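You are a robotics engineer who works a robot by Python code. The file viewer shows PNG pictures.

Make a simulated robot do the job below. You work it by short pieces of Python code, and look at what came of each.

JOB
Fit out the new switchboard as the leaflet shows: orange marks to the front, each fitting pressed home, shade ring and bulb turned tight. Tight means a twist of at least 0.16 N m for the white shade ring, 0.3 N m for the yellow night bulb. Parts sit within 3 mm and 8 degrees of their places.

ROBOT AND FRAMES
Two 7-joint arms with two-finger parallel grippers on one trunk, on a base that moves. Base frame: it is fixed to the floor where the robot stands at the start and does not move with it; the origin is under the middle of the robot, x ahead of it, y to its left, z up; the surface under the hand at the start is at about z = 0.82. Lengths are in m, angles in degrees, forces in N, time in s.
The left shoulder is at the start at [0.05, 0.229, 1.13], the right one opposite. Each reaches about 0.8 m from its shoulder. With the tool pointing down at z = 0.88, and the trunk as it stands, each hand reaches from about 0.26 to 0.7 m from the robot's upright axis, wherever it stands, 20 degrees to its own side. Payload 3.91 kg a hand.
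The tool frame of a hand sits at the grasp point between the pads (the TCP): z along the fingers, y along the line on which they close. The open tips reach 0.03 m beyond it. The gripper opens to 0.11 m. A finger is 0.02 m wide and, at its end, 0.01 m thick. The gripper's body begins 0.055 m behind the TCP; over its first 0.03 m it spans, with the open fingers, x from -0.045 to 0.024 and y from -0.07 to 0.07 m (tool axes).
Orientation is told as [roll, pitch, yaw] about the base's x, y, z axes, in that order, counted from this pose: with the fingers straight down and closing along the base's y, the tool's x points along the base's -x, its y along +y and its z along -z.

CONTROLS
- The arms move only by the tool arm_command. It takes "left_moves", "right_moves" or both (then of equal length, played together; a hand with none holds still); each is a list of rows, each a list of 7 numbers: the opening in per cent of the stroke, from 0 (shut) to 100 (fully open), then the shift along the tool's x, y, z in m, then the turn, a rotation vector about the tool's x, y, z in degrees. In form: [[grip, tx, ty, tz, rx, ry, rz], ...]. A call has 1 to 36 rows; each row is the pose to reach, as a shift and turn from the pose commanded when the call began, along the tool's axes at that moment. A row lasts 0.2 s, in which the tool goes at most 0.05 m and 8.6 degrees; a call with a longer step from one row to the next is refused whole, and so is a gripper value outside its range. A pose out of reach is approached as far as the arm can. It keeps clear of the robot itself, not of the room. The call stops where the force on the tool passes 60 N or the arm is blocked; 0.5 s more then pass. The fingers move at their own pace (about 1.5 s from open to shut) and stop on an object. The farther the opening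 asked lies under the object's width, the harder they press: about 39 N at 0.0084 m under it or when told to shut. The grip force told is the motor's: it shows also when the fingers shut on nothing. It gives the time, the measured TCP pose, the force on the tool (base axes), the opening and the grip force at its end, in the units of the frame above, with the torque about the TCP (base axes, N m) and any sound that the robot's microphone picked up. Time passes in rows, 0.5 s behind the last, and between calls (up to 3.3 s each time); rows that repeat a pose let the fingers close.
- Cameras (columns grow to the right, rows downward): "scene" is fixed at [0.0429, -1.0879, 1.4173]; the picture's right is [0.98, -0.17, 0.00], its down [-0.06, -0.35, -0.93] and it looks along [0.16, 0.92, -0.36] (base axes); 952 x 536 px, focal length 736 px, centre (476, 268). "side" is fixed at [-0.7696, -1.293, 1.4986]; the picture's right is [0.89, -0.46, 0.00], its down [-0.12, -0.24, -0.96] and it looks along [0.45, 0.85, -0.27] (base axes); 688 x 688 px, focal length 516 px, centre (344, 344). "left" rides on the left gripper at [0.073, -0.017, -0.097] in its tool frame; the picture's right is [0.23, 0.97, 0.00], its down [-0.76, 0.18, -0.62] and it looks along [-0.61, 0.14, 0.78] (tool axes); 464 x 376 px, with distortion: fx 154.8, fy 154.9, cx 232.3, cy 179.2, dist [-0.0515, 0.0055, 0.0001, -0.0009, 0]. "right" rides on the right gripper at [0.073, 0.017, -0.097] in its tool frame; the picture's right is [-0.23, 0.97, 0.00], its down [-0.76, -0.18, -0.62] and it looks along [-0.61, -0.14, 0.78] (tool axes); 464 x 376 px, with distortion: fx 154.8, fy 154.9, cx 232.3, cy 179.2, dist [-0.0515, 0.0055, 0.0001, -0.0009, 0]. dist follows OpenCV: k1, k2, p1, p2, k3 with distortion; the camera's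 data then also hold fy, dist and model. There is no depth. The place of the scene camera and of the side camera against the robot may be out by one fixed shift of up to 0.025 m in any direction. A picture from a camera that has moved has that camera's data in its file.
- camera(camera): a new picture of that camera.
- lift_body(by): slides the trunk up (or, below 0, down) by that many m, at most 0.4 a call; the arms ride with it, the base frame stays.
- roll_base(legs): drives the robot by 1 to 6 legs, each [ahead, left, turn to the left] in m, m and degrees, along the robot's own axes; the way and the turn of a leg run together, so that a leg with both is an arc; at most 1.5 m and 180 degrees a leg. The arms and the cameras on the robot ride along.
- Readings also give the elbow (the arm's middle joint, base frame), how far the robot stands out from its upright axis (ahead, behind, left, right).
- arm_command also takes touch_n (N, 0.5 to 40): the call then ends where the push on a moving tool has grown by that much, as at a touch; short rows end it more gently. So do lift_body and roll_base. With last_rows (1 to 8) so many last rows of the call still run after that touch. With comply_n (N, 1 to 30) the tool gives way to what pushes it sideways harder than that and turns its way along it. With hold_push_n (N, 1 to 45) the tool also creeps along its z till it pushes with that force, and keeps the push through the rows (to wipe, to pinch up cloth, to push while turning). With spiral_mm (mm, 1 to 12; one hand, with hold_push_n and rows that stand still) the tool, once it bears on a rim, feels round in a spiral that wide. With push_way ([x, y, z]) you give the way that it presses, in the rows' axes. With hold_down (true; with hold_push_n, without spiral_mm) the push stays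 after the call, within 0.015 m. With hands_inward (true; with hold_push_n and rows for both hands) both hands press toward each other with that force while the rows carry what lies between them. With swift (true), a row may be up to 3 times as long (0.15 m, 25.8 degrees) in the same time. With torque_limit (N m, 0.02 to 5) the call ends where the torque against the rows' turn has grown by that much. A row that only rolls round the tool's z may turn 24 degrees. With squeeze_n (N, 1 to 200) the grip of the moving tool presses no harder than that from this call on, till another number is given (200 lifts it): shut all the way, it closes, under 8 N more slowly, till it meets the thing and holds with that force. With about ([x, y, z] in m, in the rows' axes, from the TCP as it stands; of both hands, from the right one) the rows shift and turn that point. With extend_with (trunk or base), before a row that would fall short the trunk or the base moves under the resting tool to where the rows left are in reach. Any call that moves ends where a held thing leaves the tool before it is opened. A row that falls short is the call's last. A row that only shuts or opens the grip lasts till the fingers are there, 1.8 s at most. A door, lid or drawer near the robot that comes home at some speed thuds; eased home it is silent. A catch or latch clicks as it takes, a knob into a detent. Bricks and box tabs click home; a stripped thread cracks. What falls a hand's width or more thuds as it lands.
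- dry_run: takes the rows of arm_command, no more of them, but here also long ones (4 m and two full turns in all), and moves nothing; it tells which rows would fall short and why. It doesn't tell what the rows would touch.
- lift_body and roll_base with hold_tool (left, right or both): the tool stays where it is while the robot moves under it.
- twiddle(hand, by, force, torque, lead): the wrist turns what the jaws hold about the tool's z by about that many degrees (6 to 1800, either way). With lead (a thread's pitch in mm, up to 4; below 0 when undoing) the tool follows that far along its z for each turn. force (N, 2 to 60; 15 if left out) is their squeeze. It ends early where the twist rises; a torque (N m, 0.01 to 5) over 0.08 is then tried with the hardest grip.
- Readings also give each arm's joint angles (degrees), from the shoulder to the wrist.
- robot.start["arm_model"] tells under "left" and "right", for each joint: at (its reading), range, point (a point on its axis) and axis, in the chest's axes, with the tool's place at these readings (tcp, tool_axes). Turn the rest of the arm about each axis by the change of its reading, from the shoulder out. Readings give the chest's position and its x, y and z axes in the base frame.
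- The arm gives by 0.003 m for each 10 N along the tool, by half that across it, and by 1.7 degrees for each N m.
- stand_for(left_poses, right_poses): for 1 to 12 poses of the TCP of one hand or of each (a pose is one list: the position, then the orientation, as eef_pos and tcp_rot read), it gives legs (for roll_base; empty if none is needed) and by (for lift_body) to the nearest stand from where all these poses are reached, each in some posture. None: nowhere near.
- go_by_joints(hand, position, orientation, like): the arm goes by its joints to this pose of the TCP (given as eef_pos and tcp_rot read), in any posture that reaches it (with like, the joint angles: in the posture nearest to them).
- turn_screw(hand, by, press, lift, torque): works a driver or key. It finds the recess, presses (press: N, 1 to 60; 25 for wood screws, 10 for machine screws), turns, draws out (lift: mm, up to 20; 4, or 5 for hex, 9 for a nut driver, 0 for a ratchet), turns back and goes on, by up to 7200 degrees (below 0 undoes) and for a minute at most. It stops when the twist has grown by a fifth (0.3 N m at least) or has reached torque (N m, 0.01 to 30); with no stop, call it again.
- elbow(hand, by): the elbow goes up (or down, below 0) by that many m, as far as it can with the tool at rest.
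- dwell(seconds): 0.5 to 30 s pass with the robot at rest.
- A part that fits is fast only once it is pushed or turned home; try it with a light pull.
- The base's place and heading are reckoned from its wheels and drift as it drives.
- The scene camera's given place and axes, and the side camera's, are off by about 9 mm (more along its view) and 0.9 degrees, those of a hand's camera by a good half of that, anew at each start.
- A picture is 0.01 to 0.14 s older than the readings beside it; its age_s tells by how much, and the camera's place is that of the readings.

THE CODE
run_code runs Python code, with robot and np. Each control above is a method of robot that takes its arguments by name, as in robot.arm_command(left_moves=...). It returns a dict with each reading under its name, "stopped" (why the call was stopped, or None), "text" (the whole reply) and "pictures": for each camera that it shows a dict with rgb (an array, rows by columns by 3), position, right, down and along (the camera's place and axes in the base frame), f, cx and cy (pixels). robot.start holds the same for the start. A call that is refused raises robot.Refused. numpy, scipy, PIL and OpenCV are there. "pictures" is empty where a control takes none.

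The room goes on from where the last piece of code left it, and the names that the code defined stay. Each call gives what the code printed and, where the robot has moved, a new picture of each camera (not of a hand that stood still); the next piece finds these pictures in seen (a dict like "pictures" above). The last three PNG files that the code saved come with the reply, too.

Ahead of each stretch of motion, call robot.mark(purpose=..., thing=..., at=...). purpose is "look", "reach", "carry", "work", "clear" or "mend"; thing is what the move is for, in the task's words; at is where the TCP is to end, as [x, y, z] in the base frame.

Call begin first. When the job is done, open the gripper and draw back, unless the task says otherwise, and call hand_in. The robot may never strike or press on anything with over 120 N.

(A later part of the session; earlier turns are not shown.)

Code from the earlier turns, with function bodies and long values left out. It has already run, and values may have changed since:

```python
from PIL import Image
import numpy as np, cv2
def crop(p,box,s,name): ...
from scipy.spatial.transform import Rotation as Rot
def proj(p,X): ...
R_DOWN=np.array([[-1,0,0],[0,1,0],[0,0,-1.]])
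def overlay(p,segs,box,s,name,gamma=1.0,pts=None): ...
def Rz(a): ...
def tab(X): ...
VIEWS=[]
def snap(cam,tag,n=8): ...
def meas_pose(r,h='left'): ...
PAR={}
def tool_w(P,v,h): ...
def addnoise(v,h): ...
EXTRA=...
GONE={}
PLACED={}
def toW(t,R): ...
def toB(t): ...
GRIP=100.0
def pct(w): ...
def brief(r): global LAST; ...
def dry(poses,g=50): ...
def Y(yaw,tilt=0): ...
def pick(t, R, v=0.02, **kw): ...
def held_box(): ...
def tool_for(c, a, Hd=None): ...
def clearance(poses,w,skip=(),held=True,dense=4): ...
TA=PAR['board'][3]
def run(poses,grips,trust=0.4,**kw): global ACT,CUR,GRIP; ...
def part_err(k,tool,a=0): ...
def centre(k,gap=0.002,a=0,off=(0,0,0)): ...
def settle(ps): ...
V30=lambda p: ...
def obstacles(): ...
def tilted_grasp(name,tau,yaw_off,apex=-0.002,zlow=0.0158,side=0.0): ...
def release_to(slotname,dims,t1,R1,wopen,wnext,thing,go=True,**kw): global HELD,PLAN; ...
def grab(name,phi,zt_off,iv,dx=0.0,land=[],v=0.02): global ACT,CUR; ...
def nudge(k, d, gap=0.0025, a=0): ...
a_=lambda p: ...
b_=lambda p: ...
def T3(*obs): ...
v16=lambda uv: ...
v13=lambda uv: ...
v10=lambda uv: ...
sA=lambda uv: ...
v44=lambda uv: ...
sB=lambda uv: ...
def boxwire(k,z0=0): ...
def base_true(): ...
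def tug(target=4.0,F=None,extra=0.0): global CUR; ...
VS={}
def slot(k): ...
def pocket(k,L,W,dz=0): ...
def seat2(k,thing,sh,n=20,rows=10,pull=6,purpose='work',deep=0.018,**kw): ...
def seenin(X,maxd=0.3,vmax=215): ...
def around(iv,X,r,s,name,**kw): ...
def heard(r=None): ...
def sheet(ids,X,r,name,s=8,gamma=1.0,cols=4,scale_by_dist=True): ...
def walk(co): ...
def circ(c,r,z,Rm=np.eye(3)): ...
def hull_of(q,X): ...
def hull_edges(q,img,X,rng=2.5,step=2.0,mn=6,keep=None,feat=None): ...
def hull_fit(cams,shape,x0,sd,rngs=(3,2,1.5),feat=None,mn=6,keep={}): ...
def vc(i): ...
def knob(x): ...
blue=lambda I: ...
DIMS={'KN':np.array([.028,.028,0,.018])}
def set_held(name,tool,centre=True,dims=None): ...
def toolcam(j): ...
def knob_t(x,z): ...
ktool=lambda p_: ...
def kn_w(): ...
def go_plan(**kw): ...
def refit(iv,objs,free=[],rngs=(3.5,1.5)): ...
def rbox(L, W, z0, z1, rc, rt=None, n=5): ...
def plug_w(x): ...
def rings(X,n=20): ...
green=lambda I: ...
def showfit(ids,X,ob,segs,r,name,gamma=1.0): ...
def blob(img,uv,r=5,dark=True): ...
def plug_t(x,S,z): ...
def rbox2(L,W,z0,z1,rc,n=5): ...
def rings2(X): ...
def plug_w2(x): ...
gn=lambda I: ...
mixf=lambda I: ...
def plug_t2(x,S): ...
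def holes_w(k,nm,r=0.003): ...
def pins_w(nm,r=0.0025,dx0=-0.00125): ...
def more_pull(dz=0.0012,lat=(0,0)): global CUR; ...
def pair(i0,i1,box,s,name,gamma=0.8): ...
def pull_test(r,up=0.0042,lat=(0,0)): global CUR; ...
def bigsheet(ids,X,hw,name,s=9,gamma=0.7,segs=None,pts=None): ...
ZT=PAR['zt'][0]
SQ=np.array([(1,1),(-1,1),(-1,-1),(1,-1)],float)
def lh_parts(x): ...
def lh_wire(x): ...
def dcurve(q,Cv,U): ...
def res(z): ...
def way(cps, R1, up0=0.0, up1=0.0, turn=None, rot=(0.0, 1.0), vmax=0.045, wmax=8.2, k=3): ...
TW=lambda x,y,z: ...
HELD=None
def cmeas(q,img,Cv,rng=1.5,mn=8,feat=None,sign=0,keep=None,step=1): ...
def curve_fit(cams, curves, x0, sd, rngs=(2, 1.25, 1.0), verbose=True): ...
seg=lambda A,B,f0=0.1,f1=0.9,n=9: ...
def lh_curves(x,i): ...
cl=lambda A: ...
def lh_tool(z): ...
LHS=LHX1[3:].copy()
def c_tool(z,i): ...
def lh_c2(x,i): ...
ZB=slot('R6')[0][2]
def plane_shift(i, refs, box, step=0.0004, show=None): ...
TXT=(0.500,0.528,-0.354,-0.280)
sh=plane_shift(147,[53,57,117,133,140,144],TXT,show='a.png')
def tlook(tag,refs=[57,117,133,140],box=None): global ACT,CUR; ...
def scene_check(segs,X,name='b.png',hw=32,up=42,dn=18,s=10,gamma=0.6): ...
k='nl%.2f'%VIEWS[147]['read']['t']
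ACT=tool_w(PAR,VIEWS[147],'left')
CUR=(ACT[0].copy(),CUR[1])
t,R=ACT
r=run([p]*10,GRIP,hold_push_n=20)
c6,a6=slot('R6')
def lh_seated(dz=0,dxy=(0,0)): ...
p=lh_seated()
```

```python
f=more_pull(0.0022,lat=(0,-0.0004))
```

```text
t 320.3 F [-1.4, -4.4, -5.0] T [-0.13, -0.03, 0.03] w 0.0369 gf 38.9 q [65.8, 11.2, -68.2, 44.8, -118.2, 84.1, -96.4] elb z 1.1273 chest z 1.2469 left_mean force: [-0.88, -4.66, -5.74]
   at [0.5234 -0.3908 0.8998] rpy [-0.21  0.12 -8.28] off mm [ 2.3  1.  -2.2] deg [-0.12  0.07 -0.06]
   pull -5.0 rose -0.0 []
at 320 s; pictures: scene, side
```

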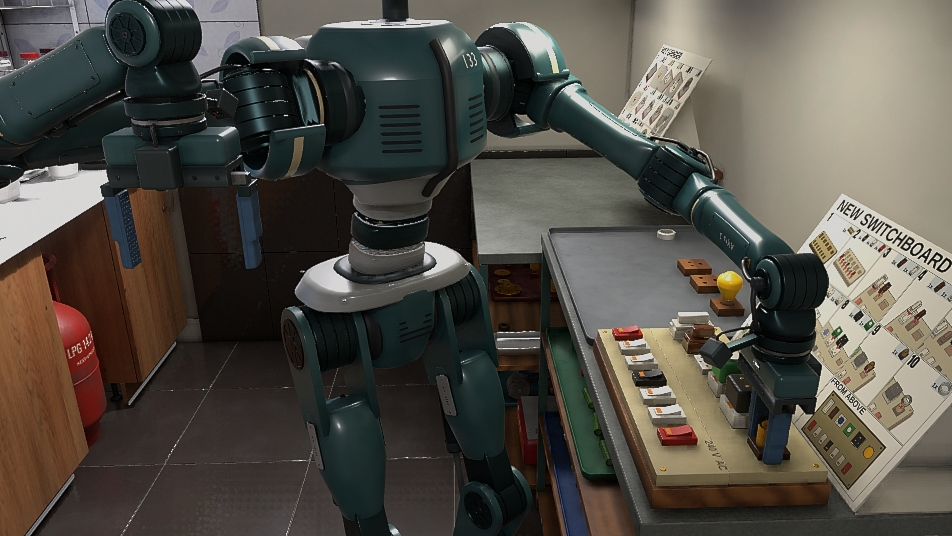

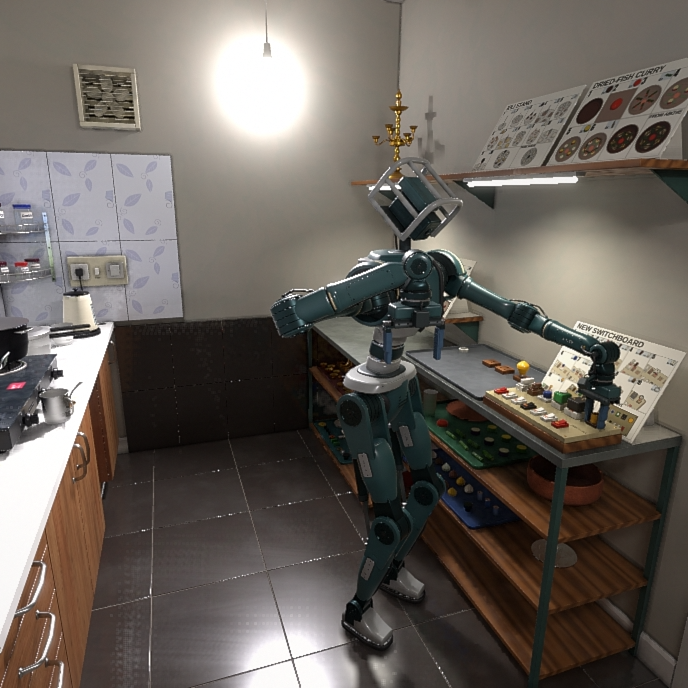

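```python
LH_IN=153
def ring_c(x):
    c=np.array([x[0],x[1],ZT]); return dict(o0=circ(c,x[2],0),o1=circ(c,x[2],x[4]),i1=circ(c,x[3],x[4]),i0=circ(c,x[3],0))
ids=[86,87,88,120,121,123]
def facing(q,Cv,c,sgn,th=0.25):
    n=Cv[:,:2]-c[:2]; n/=np.linalg.norm(n,axis=1)[:,None]; d=q['position'][:2]-c[:2]; d=d/np.linalg.norm(d); m=(n@d)*sgn>th; return lambda k,p:m[k]
def ring_curves(x,i):
    xx=x[:5].copy(); xx[:2]+=x[5+2*i:7+2*i]; p=ring_c(xx); q=vc(ids[i])[0]
    return [(p['o1'][::2],{}),(p['i1'][::2],{}),(p['o0'][::2],dict(keep=facing(q,p['o0'][::2],xx,1),mn=4))]
x,ob=curve_fit([vc(i) for i in ids],ring_curves,np.r_[.7787,.491,.0195,.015,.012,np.zeros(12)],[.003,.003,.002,.002,.002]+[.0007]*12,rngs=(3,2,1.25,1.0))
RIX=x[:5]; print(tab(np.r_[RIX[:2],0]))
bigsheet([86,88,120,121],np.r_[RIX[:2],ZT+.006],26,'a.png',s=11,gamma=1,segs=list(ring_c(RIX).values()),pts=[ob[k] for k in(0,2,3,4)])
```

```text
fit [0.77961, 0.49332, 0.02068, 0.01511, 0.0129, 0.00055, 0.00044, 0.00032, -0.00164, 0.00031, -0.00143, -0.00068, 0.00062, -0.00028, 0.00017, -0.00023, 0.00044] n [[37, 35, 14], [33, 32, 12], [23, 37, 12], [37, 33, 15], [34, 34, 15], [37, 34, 15]] med 0.4
[0.70219219 0.59839757 0.        ]
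{86: (368, 121), 88: (395, 140), 120: (356, 138), 121: (381, 159)}
at 320 s; pictures: x.png, a.png
```

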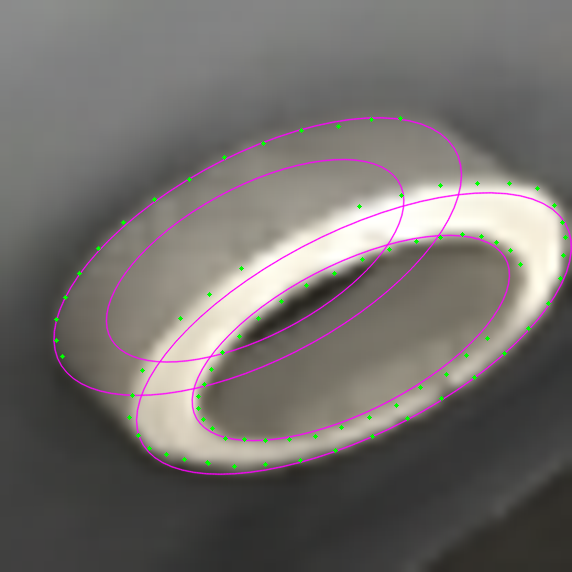

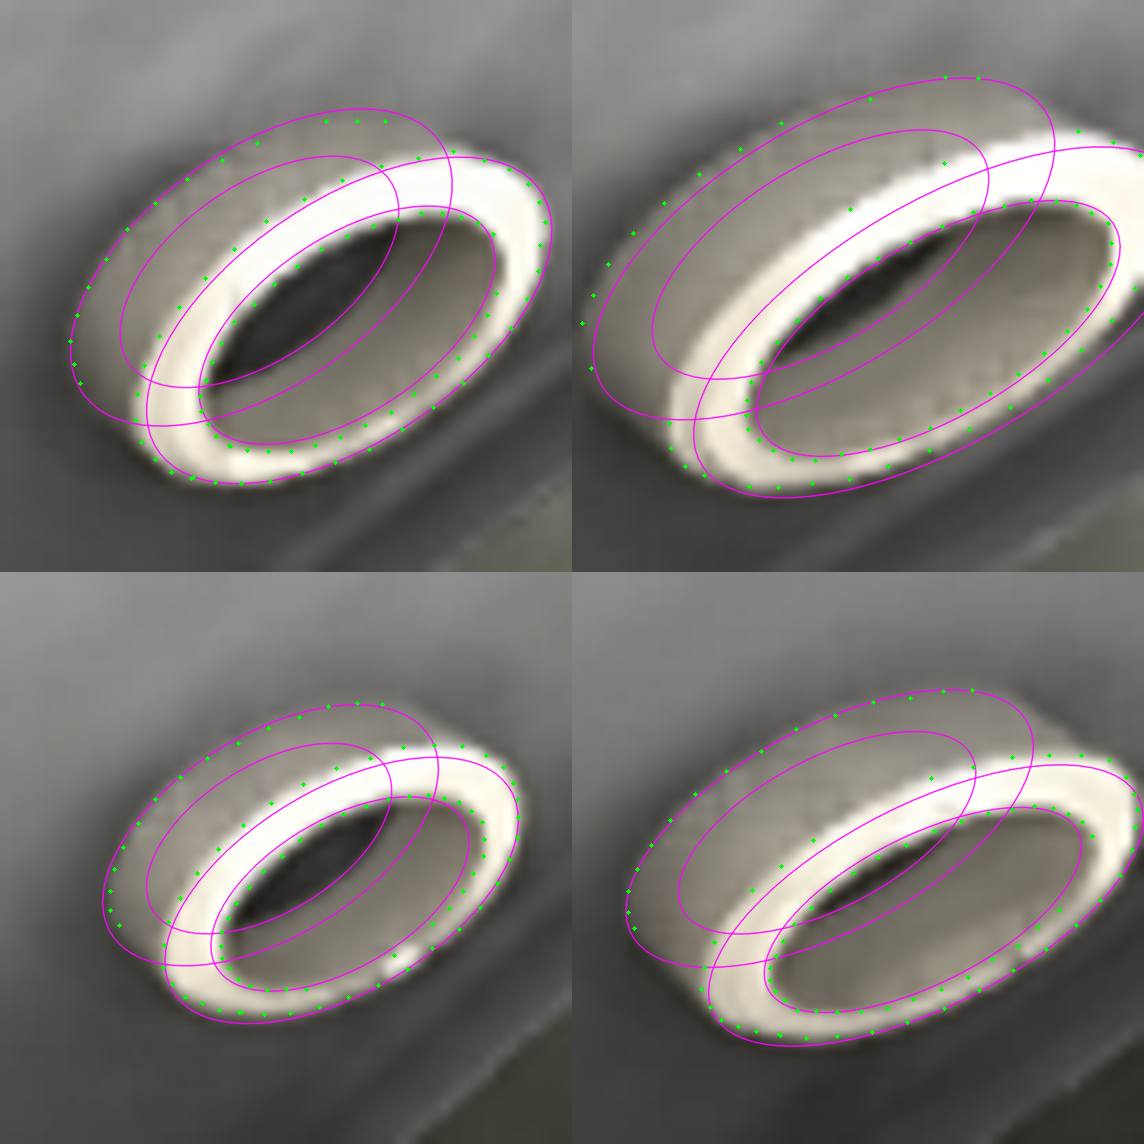

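```python
HELD_LH=HELD; HELD=None; PLACED['R6']=(LAST['t'],.038,.038,.036)
PAR['RI']=np.array([RIX[0],RIX[1],0.]); EXTRA['RI']=(0.042,0.042,0.0135); DIMS['RI']=np.array([0.042,0.042,0.0,0.0135])
m=toW(*meas_pose(LAST)); CUR=(m[0]+Rz(TA)@[-0.0015,0.0,0.002],CUR[1])
R1=Y(110); tg=np.array([RIX[0],RIX[1],ZT+0.003+0.03]); hov=tg+[0,0,0.030]; t0=tab(CUR[0]); th=tab(hov)
ps=way([TW(t0[0],t0[1]+.003,1.0),TW(.585,-.05,1.01),TW(.62,.3,1.0),TW(th[0]-.01,th[1]-.04,.985),TW(th[0],th[1],.95),hov],R1,up0=0.068,up1=0.015)
k=np.clip((np.arange(len(ps))-3)/max(len(ps)-8,1),0,1); ws=0.053+(0.066-0.053)*k
cl_=clearance(ps,ws); print(len(ps),cl_); d_=dry(ps+[(tg,R1)]); print(d_); print(np.round([tab(p[0]) for p in ps],3).tolist())
if min(v[0] for v in cl_.values())>1.0 and 'every row' in d_:
    robot.mark(purpose='reach',thing='white shade ring',at=toB(tg))
    r=run([CUR]+settle(ps),[pct(0.053)]+[pct(w) for w in ws]+[pct(0.066)]*2)
    snap('left','RI hover'); iv=len(VIEWS)-1; addnoise(VIEWS[iv],'left'); print(iv)
    overlay(vc(iv)[0],list(ring_c(RIX).values()),(180,85,290,185),10,'a.png',1.2)
```

```text
27 {'R5': (5.2, 0), 'R6': (6.7, 0), 'board': (7.9, 0), 'RI': (20.6, 26), 'rimL': (27.3, 26)}
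every row is in reach
[[0.572, -0.313, 0.914], [0.572, -0.313, 0.943], [0.572, -0.306, 0.98], [0.574, -0.265, 0.994], [0.577, -0.222, 1.0], [0.579, -0.178, 1.003], [0.582, -0.134, 1.005], [0.585, -0.091, 1.005], [0.588, -0.047, 1.006], [0.592, -0.003, 1.006], [0.595, 0.041, 1.006], [0.6, 0.084, 1.005], [0.604, 0.128, 1.004], [0.609, 0.171, 1.003], [0.615, 0.215, 1.002], [0.622, 0.258, 1.0], [0.629, 0.301, 0.998], [0.638, 0.344, 0.996], [0.647, 0.387, 0.994], [0.657, 0.429, 0.991], [0.668, 0.472, 0.987], [0.679, 0.514, 0.981], [0.691, 0.555, 0.971], [0.699, 0.588, 0.947], [0.702, 0.598, 0.915], [0.702, 0.598, 0.896], [0.702, 0.598, 0.888]]
t 327.8 F [0.5, 0.4, -0.3] T [-0.01, 0.02, 0.0] w 0.0647 gf 0.1 q [97.7, 114.4, -143.4, 38.4, -52.3, 60.3, -93.4] elb z 1.2159 chest z 1.248
   at [0.7791 0.4961 0.8894] rpy [-1.8000e-01  5.0000e-02  1.0994e+02] off mm [-0.5  2.8  1.3] deg [ 0.02 -0.18 -0.06]
154
at 328 s; pictures: scene, left, side, a.png
```

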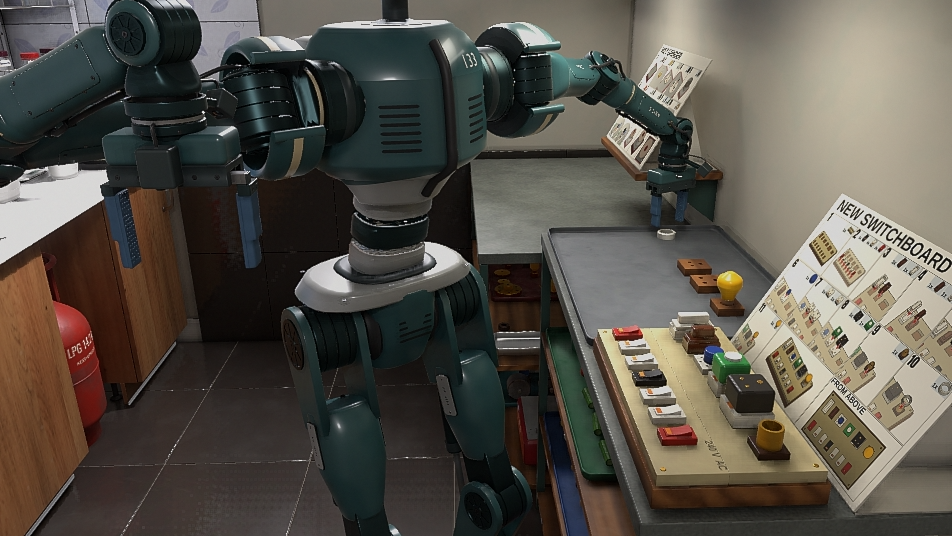

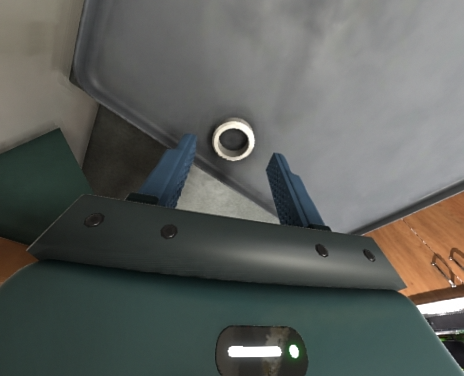

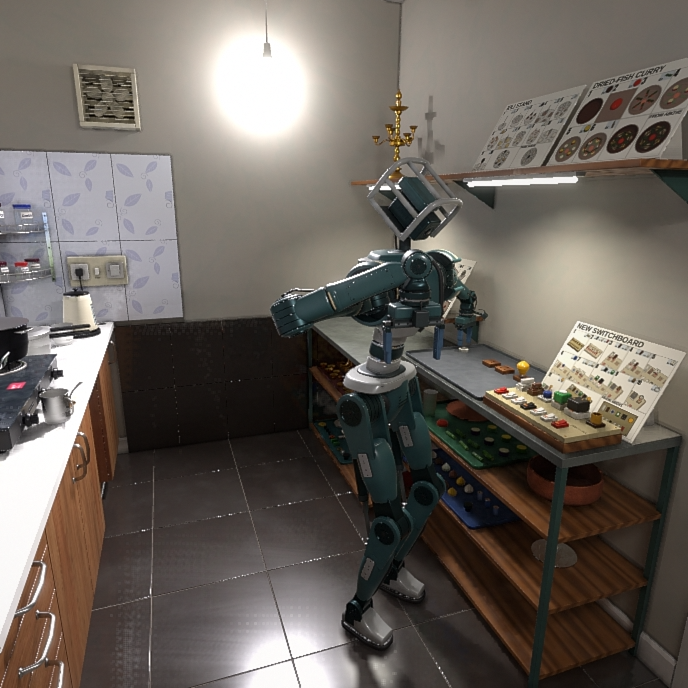

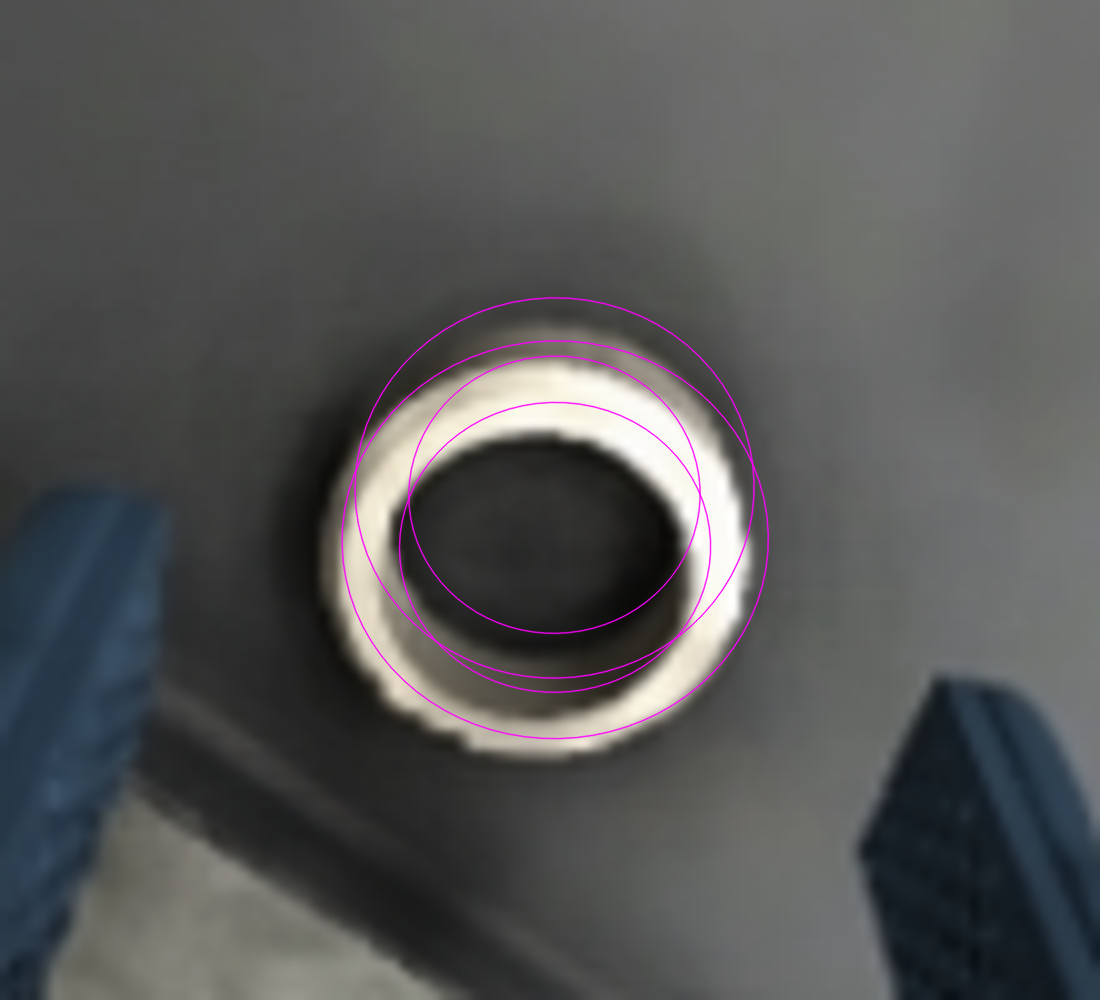

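```python
def ring_c(x):
    # x,y, outer r, inner r, height, chamfer, base dz
    c=np.array([x[0],x[1],ZT+x[6]]); return dict(o0=circ(c,x[2],0),oc=circ(c,x[2],x[4]-x[5]),o1=circ(c,x[2]-x[5],x[4]),i1=circ(c,x[3],x[4]),i0=circ(c,x[3],0))
ids=[154,86,87,88,120,121,123]
def ring_curves(x,i):
    xx=x[:7].copy(); xx[:2]+=x[7+2*i:9+2*i]; p=ring_c(xx); q=vc(ids[i])[0]; h=lambda k:p[k][::2]
    return [(h('oc'),dict(keep=facing(q,h('oc'),xx,1,-0.3))),(h('o1'),dict(keep=facing(q,h('o1'),xx,-1,0.75))),(h('i1'),{}),(h('o0'),dict(keep=facing(q,h('o0'),xx,1,0.5),mn=4)),(h('i0'),dict(keep=facing(q,h('i0'),xx,-1,0.6 if i==0 else 0.9),mn=4))]
x0=np.r_[RIX[:2],.021,.0151,.013,.0015,0,.0008,.0032,np.zeros(12)]
x,ob=curve_fit([vc(i) for i in ids],ring_curves,x0,[.003,.003,.002,.002,.002,.001,1e-6]+[.002]*2+[.0008]*12,rngs=(2,1.25,1.0))
RIX2=x[:7].copy(); RIX2[:2]+=x[7:9]; print(RIX2)
overlay(vc(154)[0],list(ring_c(RIX2).values()),(205,112,263,170),16,'a.png',1.2,ob[0])
p=lh_seated(); LH_SC=scene_check([cl(p['f0']),cl(p['f1']),p['c1'],p['ci'],p['c0']],c6)
```

```text
fit [0.77958, 0.49345, 0.02089, 0.01524, 0.01364, 0.00204, -0.0, 9e-05, 0.00332, 0.00048, 0.00047, 0.00029, -0.00158, 0.00032, -0.00209, -0.00056, 0.00066, -0.00032, 0.00013, -0.00012, 0.00047] n [[18, 8, 36, 8, 11], [23, 8, 29, 11, 5], [23, 8, 26, 12, 5], [22, 8, 27, 9, 5], [22, 8, 25, 12, 5], [22, 8, 25, 12, 2], [22, 8, 24, 12, 5]] med 0.11
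[ 7.79665568e-01  4.96764688e-01  2.08904921e-02  1.52415633e-02
  1.36373062e-02  2.03651863e-03 -2.95017423e-09]
at 328 s; pictures: a.png, b.png
```

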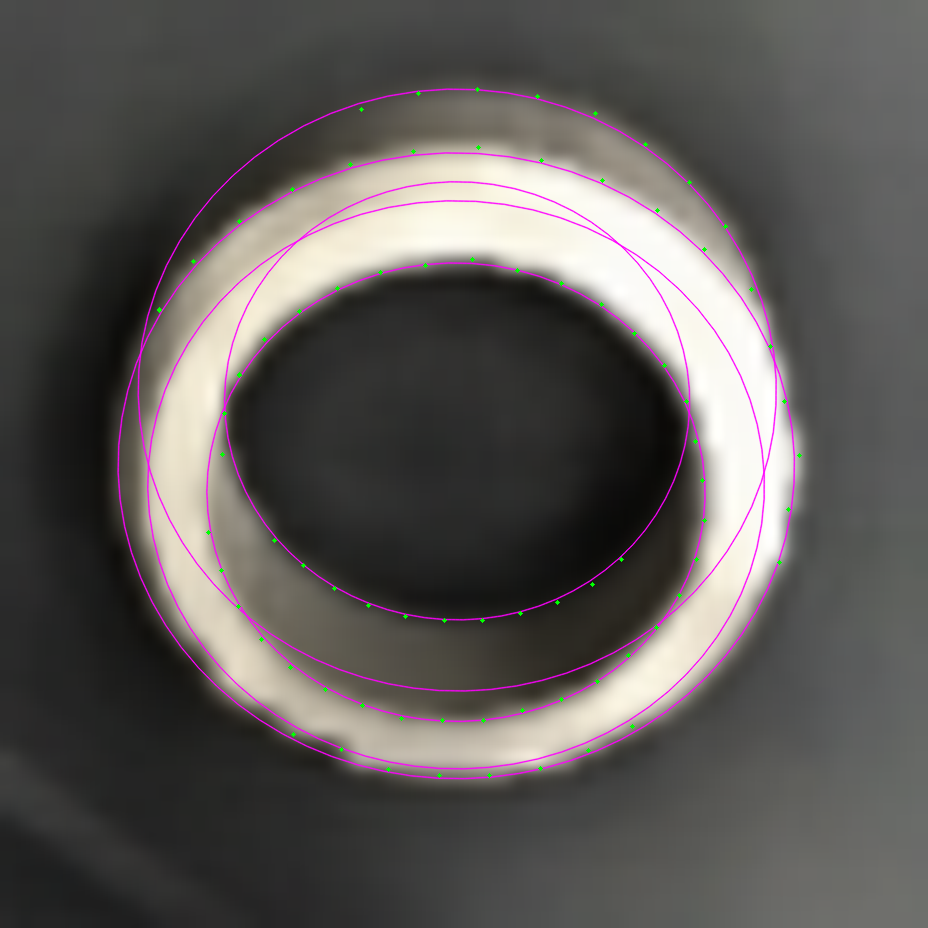

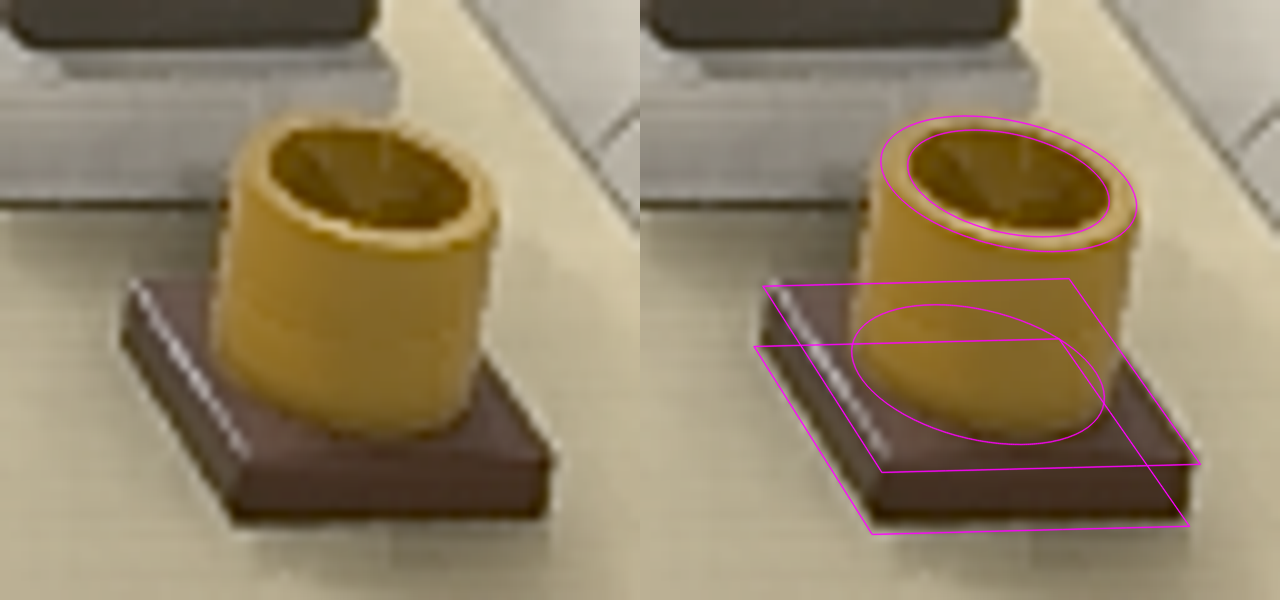

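```python
PAR['RI']=np.array([RIX2[0],RIX2[1],110.]); DIMS['RI']=np.array([0.042,0.042,0.0,0.0136])
ACT=tool_w(PAR,VIEWS[154],'left'); CUR=(ACT[0].copy(),CUR[1]); R=Y(110)
t=np.array([RIX2[0],RIX2[1],ZT+0.0038+0.03])+R[:,0]*0.0003
robot.mark(purpose='reach',thing='white shade ring',at=toB(t))
r=pick(t,R,0.02,squeeze_n=20); GONE['RI']=LAST['t']-0.01
snap('left','RI gripped'); j=len(VIEWS)-1; addnoise(VIEWS[j],'left'); print(j); set_held('RI',ACT)
RS=RIX2[2:6].copy()
def ring_tool(z,S=None):
    S=RS if S is None else S
    p=ring_c(np.r_[0,0,S,-ZT]); Rm=Rot.from_rotvec(np.radians([z[3],z[4],0])).as_matrix()@R_DOWN.T
    return {k:v@Rm.T+z[:3] for k,v in p.items()}
QT=toolcam(j)[0]
def rt_curves(z,i):
    p=ring_tool(z); h=lambda k:p[k][::2]
    return [(h('oc'),dict(keep=facing(QT,h('oc'),z,1,0.5))),(h('o1'),dict(keep=facing(QT,h('o1'),z,-1,0.75))),(h('i1'),{}),(h('o0'),dict(keep=facing(QT,h('o0'),z,1,0.7),mn=4)),(h('i0'),dict(keep=facing(QT,h('i0'),z,-1,0.6),mn=4))]
z,ob=curve_fit([toolcam(j)],rt_curves,np.r_[HELD['p'],0,0],[.002,.001,.002,.2,.3],rngs=(2.5,1.5,1.0))
overlay(QT,list(ring_tool(z).values()),(195,118,275,193),13,'a.png',1.2,ob[0])
```

```text
t 330.5 F [0.0, -1.0, -0.4] T [0.01, 0.02, -0.02] w 0.0412 gf 17.7 q [115.2, 116.3, -147.8, 31.6, -64.8, 62.7, -93.9] elb z 1.1769 chest z 1.248 left_mean force: [0.29, -0.22, 0.18]
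   at [0.7795 0.4948 0.8595] rpy [-1.9000e-01  2.0000e-02  1.0994e+02] off mm [-0.2 -1.7  0.6] deg [ 0.04 -0.19 -0.06]
156
held RI [-1.8  0.  34.4]
fit [-0.00138, -0.00038, 0.03382, -0.04312, -0.152] n [[11, 9, 37, 7, 11]] med 0.09
at 331 s; pictures: scene, left, side, a.png
```

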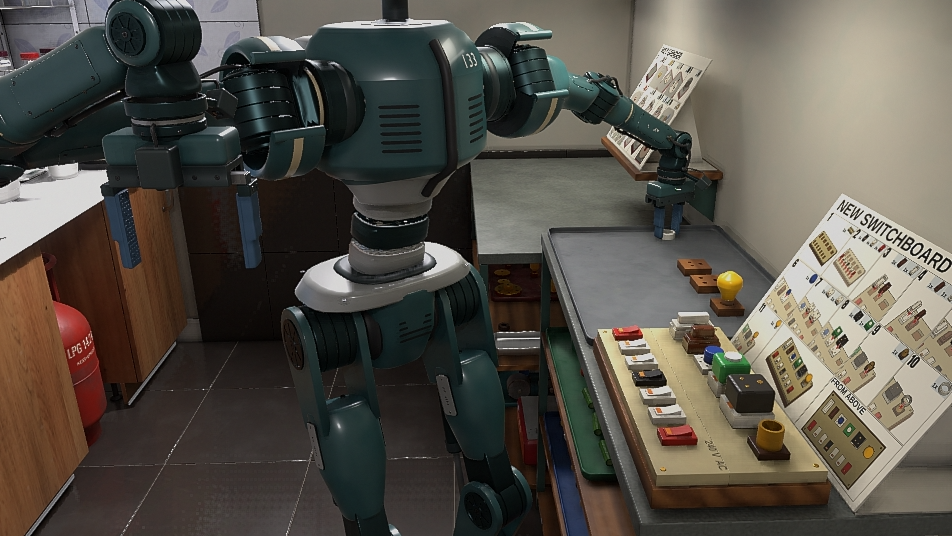

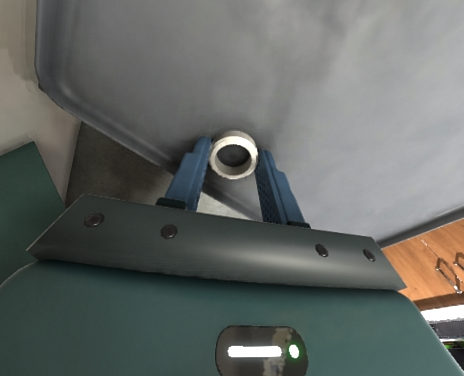

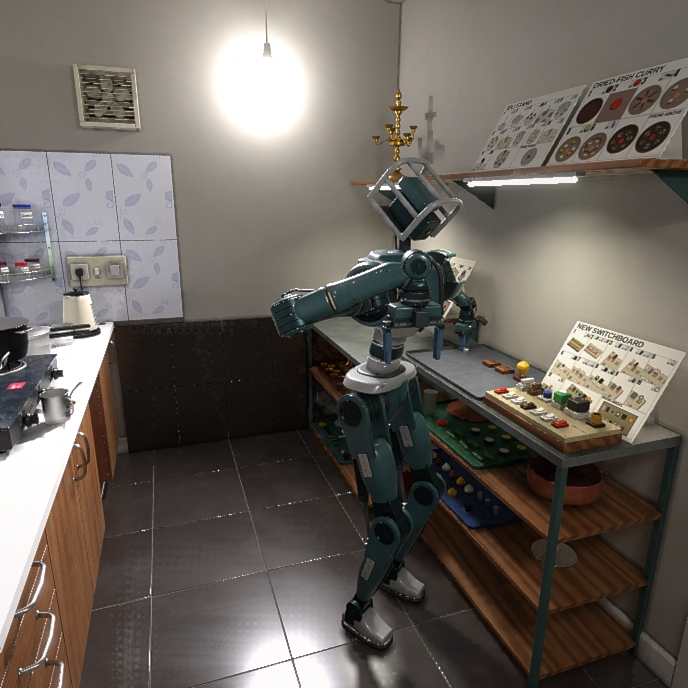

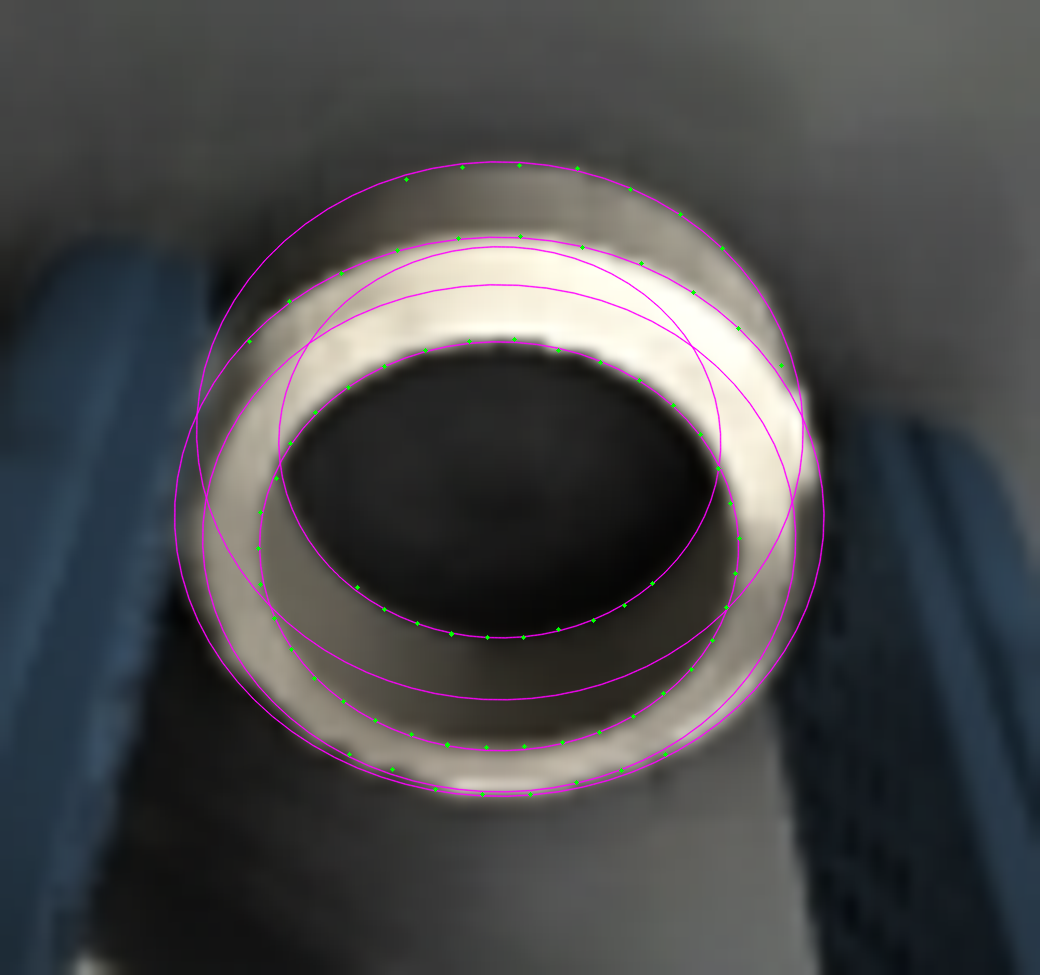

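```python
HELD['p']=np.array([-0.0014,-0.0003,0.0339]); HELD['R']=R_DOWN.T.copy()
VS['LHt']=('R6',(0,0,0.0363),0)
c,a0=slot('LHt'); t1,R1=tool_for(c+[0,0,0.012],238); tt=tab(t1); t0=tab(CUR[0])
ps=way([TW(t0[0]-.005,t0[1]-.01,.96),TW(.63,.35,1.0),TW(.59,0,1.01),TW(tt[0],tt[1]+.04,1.01),TW(tt[0],tt[1],.99),t1],R1,up0=0.025,up1=0.02,turn=128)
cl_=clearance(ps,0.042); print(len(ps),cl_); d_=dry(ps+[(t1-[0,0,0.042],R1)]+[(t1-[0,0,0.042],Y(238-k*100)) for k in(1,2,3)],0); print(d_); print(np.round([tab(p[0]) for p in ps],3).tolist())
if min(v[0] for v in cl_.values())>6 and 'every row' in d_:
    robot.mark(purpose='carry',thing='white shade ring',at=toB(t1-[0,0,0.025])); r=run(settle(ps),0)
    snap('left','LHt hover'); iv=len(VIEWS)-1; addnoise(VIEWS[iv],'left'); print(iv); part_err('LHt',ACT,238-a0)
    p=lh_seated(); segs=[cl(p['f0']),cl(p['f1']),p['c1'],p['ci'],p['c0']]
    overlay(vc(iv)[0],segs,(190,85,280,185),10,'a.png',0.8)
    t,R=ACT; rp=ring_tool(np.r_[HELD['p'],0,0]); scene_check([p['c1']]+[t+rp[k]@R.T for k in('o0','oc','i1')],c6,up=55,dn=5)
```

```text
26 {'R6': (12.3, 25), 'rimL': (12.9, 0), 'R5': (19.8, 25), 'shelf': (32.5, 0), 'bracket': (44.6, 0)}
every row is in reach
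[[0.702, 0.601, 0.871], [0.7, 0.597, 0.9], [0.694, 0.575, 0.931], [0.683, 0.539, 0.954], [0.673, 0.498, 0.968], [0.663, 0.456, 0.978], [0.653, 0.413, 0.985], [0.644, 0.37, 0.99], [0.635, 0.327, 0.994], [0.628, 0.283, 0.998], [0.621, 0.24, 1.0], [0.614, 0.196, 1.003], [0.609, 0.152, 1.005], [0.604, 0.108, 1.006], [0.599, 0.064, 1.007], [0.595, 0.02, 1.008], [0.592, -0.025, 1.009], [0.588, -0.069, 1.009], [0.586, -0.113, 1.009], [0.583, -0.157, 1.009], [0.581, -0.202, 1.007], [0.579, -0.246, 1.004], [0.578, -0.287, 0.997], [0.577, -0.312, 0.976], [0.577, -0.313, 0.957], [0.577, -0.313, 0.949]]
t 336.2 F [0.3, 0.4, 0.2] T [0.0, 0.01, 0.03] w 0.0412 gf 17.5 q [71.9, 13.4, -73.1, 47.4, -111.3, 87.1, 151.5] elb z 1.1587 chest z 1.2486
   at [0.5292 -0.3940 0.9473] rpy [ 4.0000e-02 -6.0000e-02 -1.2181e+02] off mm [ 1.7 -2.9 -1.7] deg [-0.08 -0.    0.19]
157
   part vs LHt mm [ 2.12 -2.69 10.26] deg [ 0.04 -0.06  0.19]
at 336 s; pictures: scene, left, side, a.png, b.png
```

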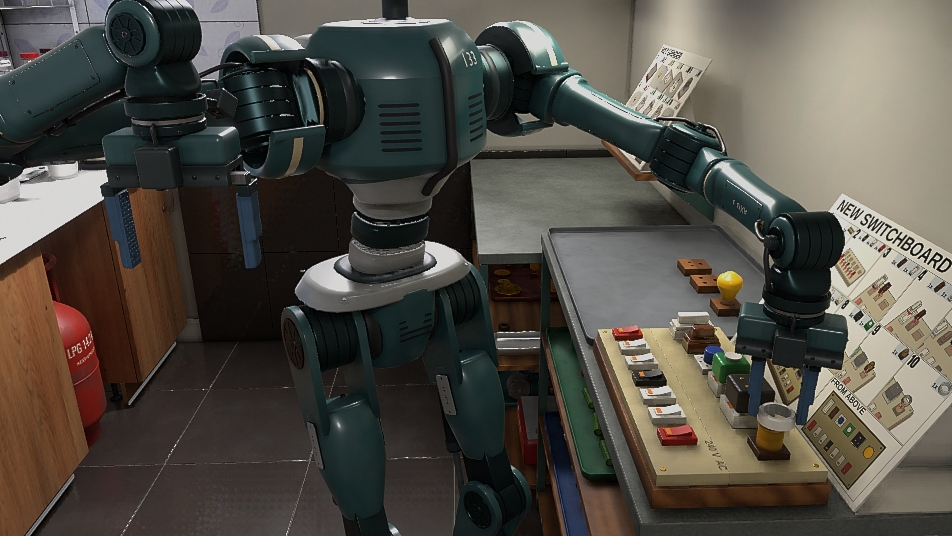

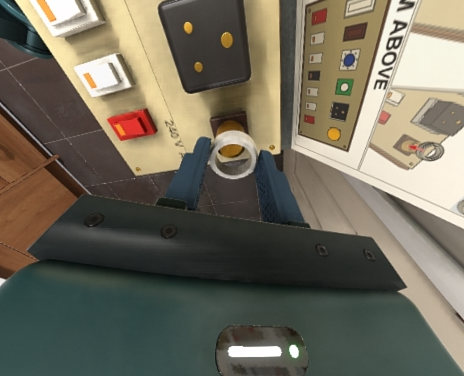

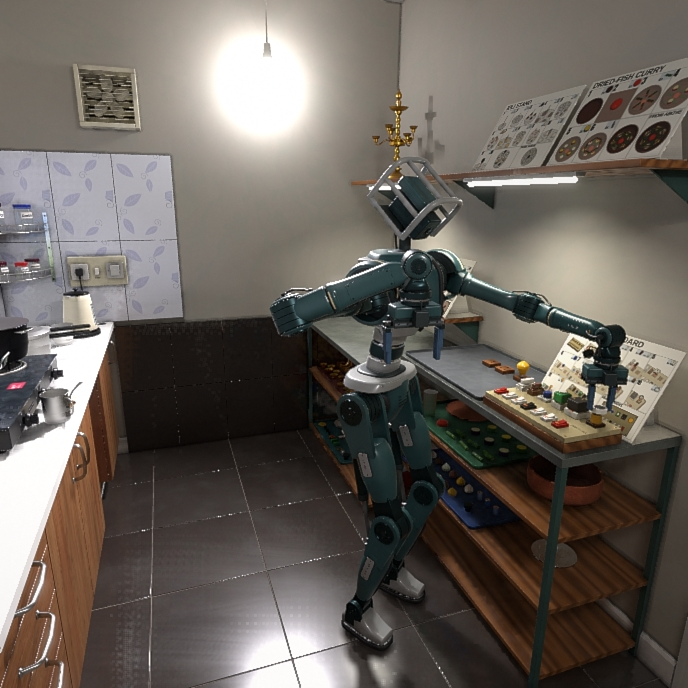

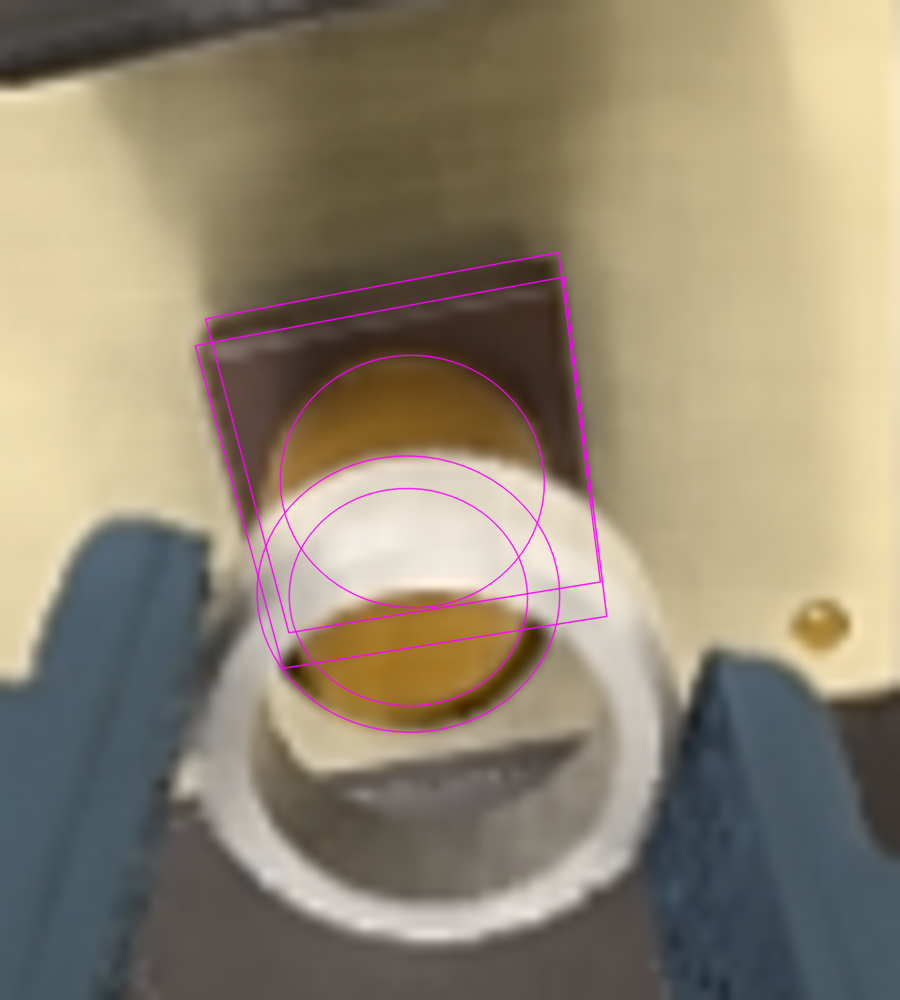

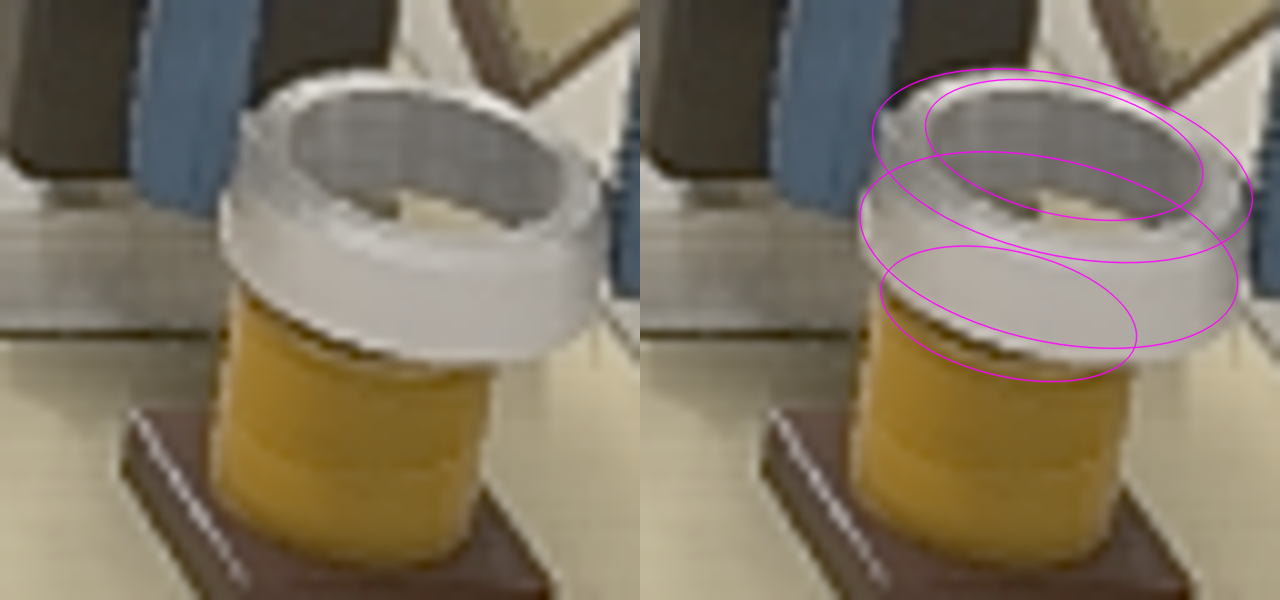

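```python
crop(VIEWS[157]['p'],(285,0,464,215),5.5,'c.png')
# 1) the seated holder in the scene picture
def lhs_model(dx,dy,dz,Fw,r1,rb,ri,z2=0.009,z3=0.0363):
    c=c6+Rz(TA)@[dx,dy,dz]; sq=lambda w,z:c+np.c_[SQ*w/2,np.full(4,z)]@Rz(a6).T
    return dict(f0=sq(Fw,0),f1=sq(Fw,z2),c0=circ(c,rb,z2),cb=circ(c,rb,z3-0.002),c1=circ(c,r1,z3),ci=circ(c,ri,z3),c=c)
def sil(q,c,r,z0,z1,sg,n=7):
    d=(c-q['position'])[:2]; D=np.linalg.norm(d); d/=D; nr=np.array([-d[1],d[0]]); p=c[:2]+sg*nr*r*np.sqrt(1-(r/D)**2)-d*r*r/D
    return np.c_[np.tile(p,(n,1)),np.linspace(c[2]+z0,c[2]+z1,n)]
qs=vc(LH_SC)[0]
def sc_curves(x,i):
    p=lhs_model(x[0],x[1],x[2],x[3],.0142,x[4],x[5],z3=x[6])
    return [(p['ci'][::2],{}),(seg(p['f0'][1],p['f0'][2]),{}),(seg(p['f0'][2],p['f0'][3]),{}),(seg(p['f1'][3],p['f1'][0],.1,.4,5),{}),(seg(p['f0'][3],p['f1'][3],.2,.8,4),{}),(seg(p['f0'][1],p['f1'][1],.2,.8,4),{}),
            (sil(qs,p['c'],x[4],.012,.032,1),{}),(sil(qs,p['c'],x[4],.012,.032,-1),{}),(p['c0'][::2],dict(keep=facing(qs,p['c0'][::2],p['c'],1,0.4)))]
SCX,ob=curve_fit([vc(LH_SC)],sc_curves,[0,0,0,.037,.0148,.0112,.0363],[.001,1e-5,.001,.001,.001,.0005,.001])
# 2) the ring in the scene picture
js=158; t,R=ACT
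def sr_curves(e,i):
    rp=ring_tool(np.r_[HELD['p'],0,0]); W_={k:(t+Rz(TA)@e+v@R.T)[::2] for k,v in rp.items()}; cc=W_['o0'][:-1].mean(0)
    return [(W_['i1'],{}),(W_['o0'],dict(keep=facing(qs,W_['o0'],cc,1,0.3)))]
es,ob2=curve_fit([vc(js)],sr_curves,[0,0,-.001],[.002,1e-5,.002])
# 3) the holder in the hand camera
qh=vc(157)[0]
def hh_curves(x,i):
    p=lhs_model(x[0],x[1],x[2],SCX[3],.0142,SCX[4],.0112)
    return [(seg(p['f0'][0],p['f0'][1]),{}),(seg(p['f1'][1],p['f1'][2],.05,.4,6),{}),(seg(p['f1'][0],p['f1'][3],.05,.55,6),{}),(p['c1'][::2],dict(keep=facing(qh,p['c1'][::2],p['c'],-1,0.6))),(p['c0'][::2],dict(keep=facing(qh,p['c0'][::2],p['c'],1,0.5)))]
for dz in(0,0.001,0.002): xh,ob3=curve_fit([vc(157)],hh_curves,[0,0,dz],[.002,.002,1e-6])
p=lhs_model(*xh,SCX[3],.0142,SCX[4],.0112); overlay(qh,[cl(p['f0']),cl(p['f1']),p['c1'],p['c0']],(200,100,265,170),13,'a.png',0.8,ob3[0])
p=lhs_model(*SCX[:4],.0142,*SCX[4:6],z3=SCX[6]); uv=proj(qs,c6); bx=(int(uv[0])-26,int(uv[1])-55,int(uv[0])+36,int(uv[1])+14)
Image.fromarray(np.hstack([overlay(qs,[cl(p['f0']),cl(p['f1']),p['c1'],p['c0'],p['ci']],bx,10,None,0.7,ob[0]),overlay(vc(js)[0],[a[0] for a in sr_curves(es,0)],bx,10,None,1,ob2[0])])).save('b.png')
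```

```text
fit [-6e-05, 0.0, 0.00088, 0.03727, 0.01471, 0.0112, 0.03558] n [[36, 9, 9, 5, 4, 2, 7, 6, 7]] med 0.12
fit [0.00047, -0.0, -0.00184] n [[34, 15]] med 0.23
fit [-0.00033, 0.00014, -0.0] n [[6, 6, 6, 11, 12]] med 0.28
fit [-0.00022, 0.00052, 0.001] n [[7, 6, 6, 11, 12]] med 0.29
fit [-0.00012, 0.00083, 0.002] n [[7, 6, 6, 11, 12]] med 0.29
at 336 s; pictures: c.png, a.png, b.png
```

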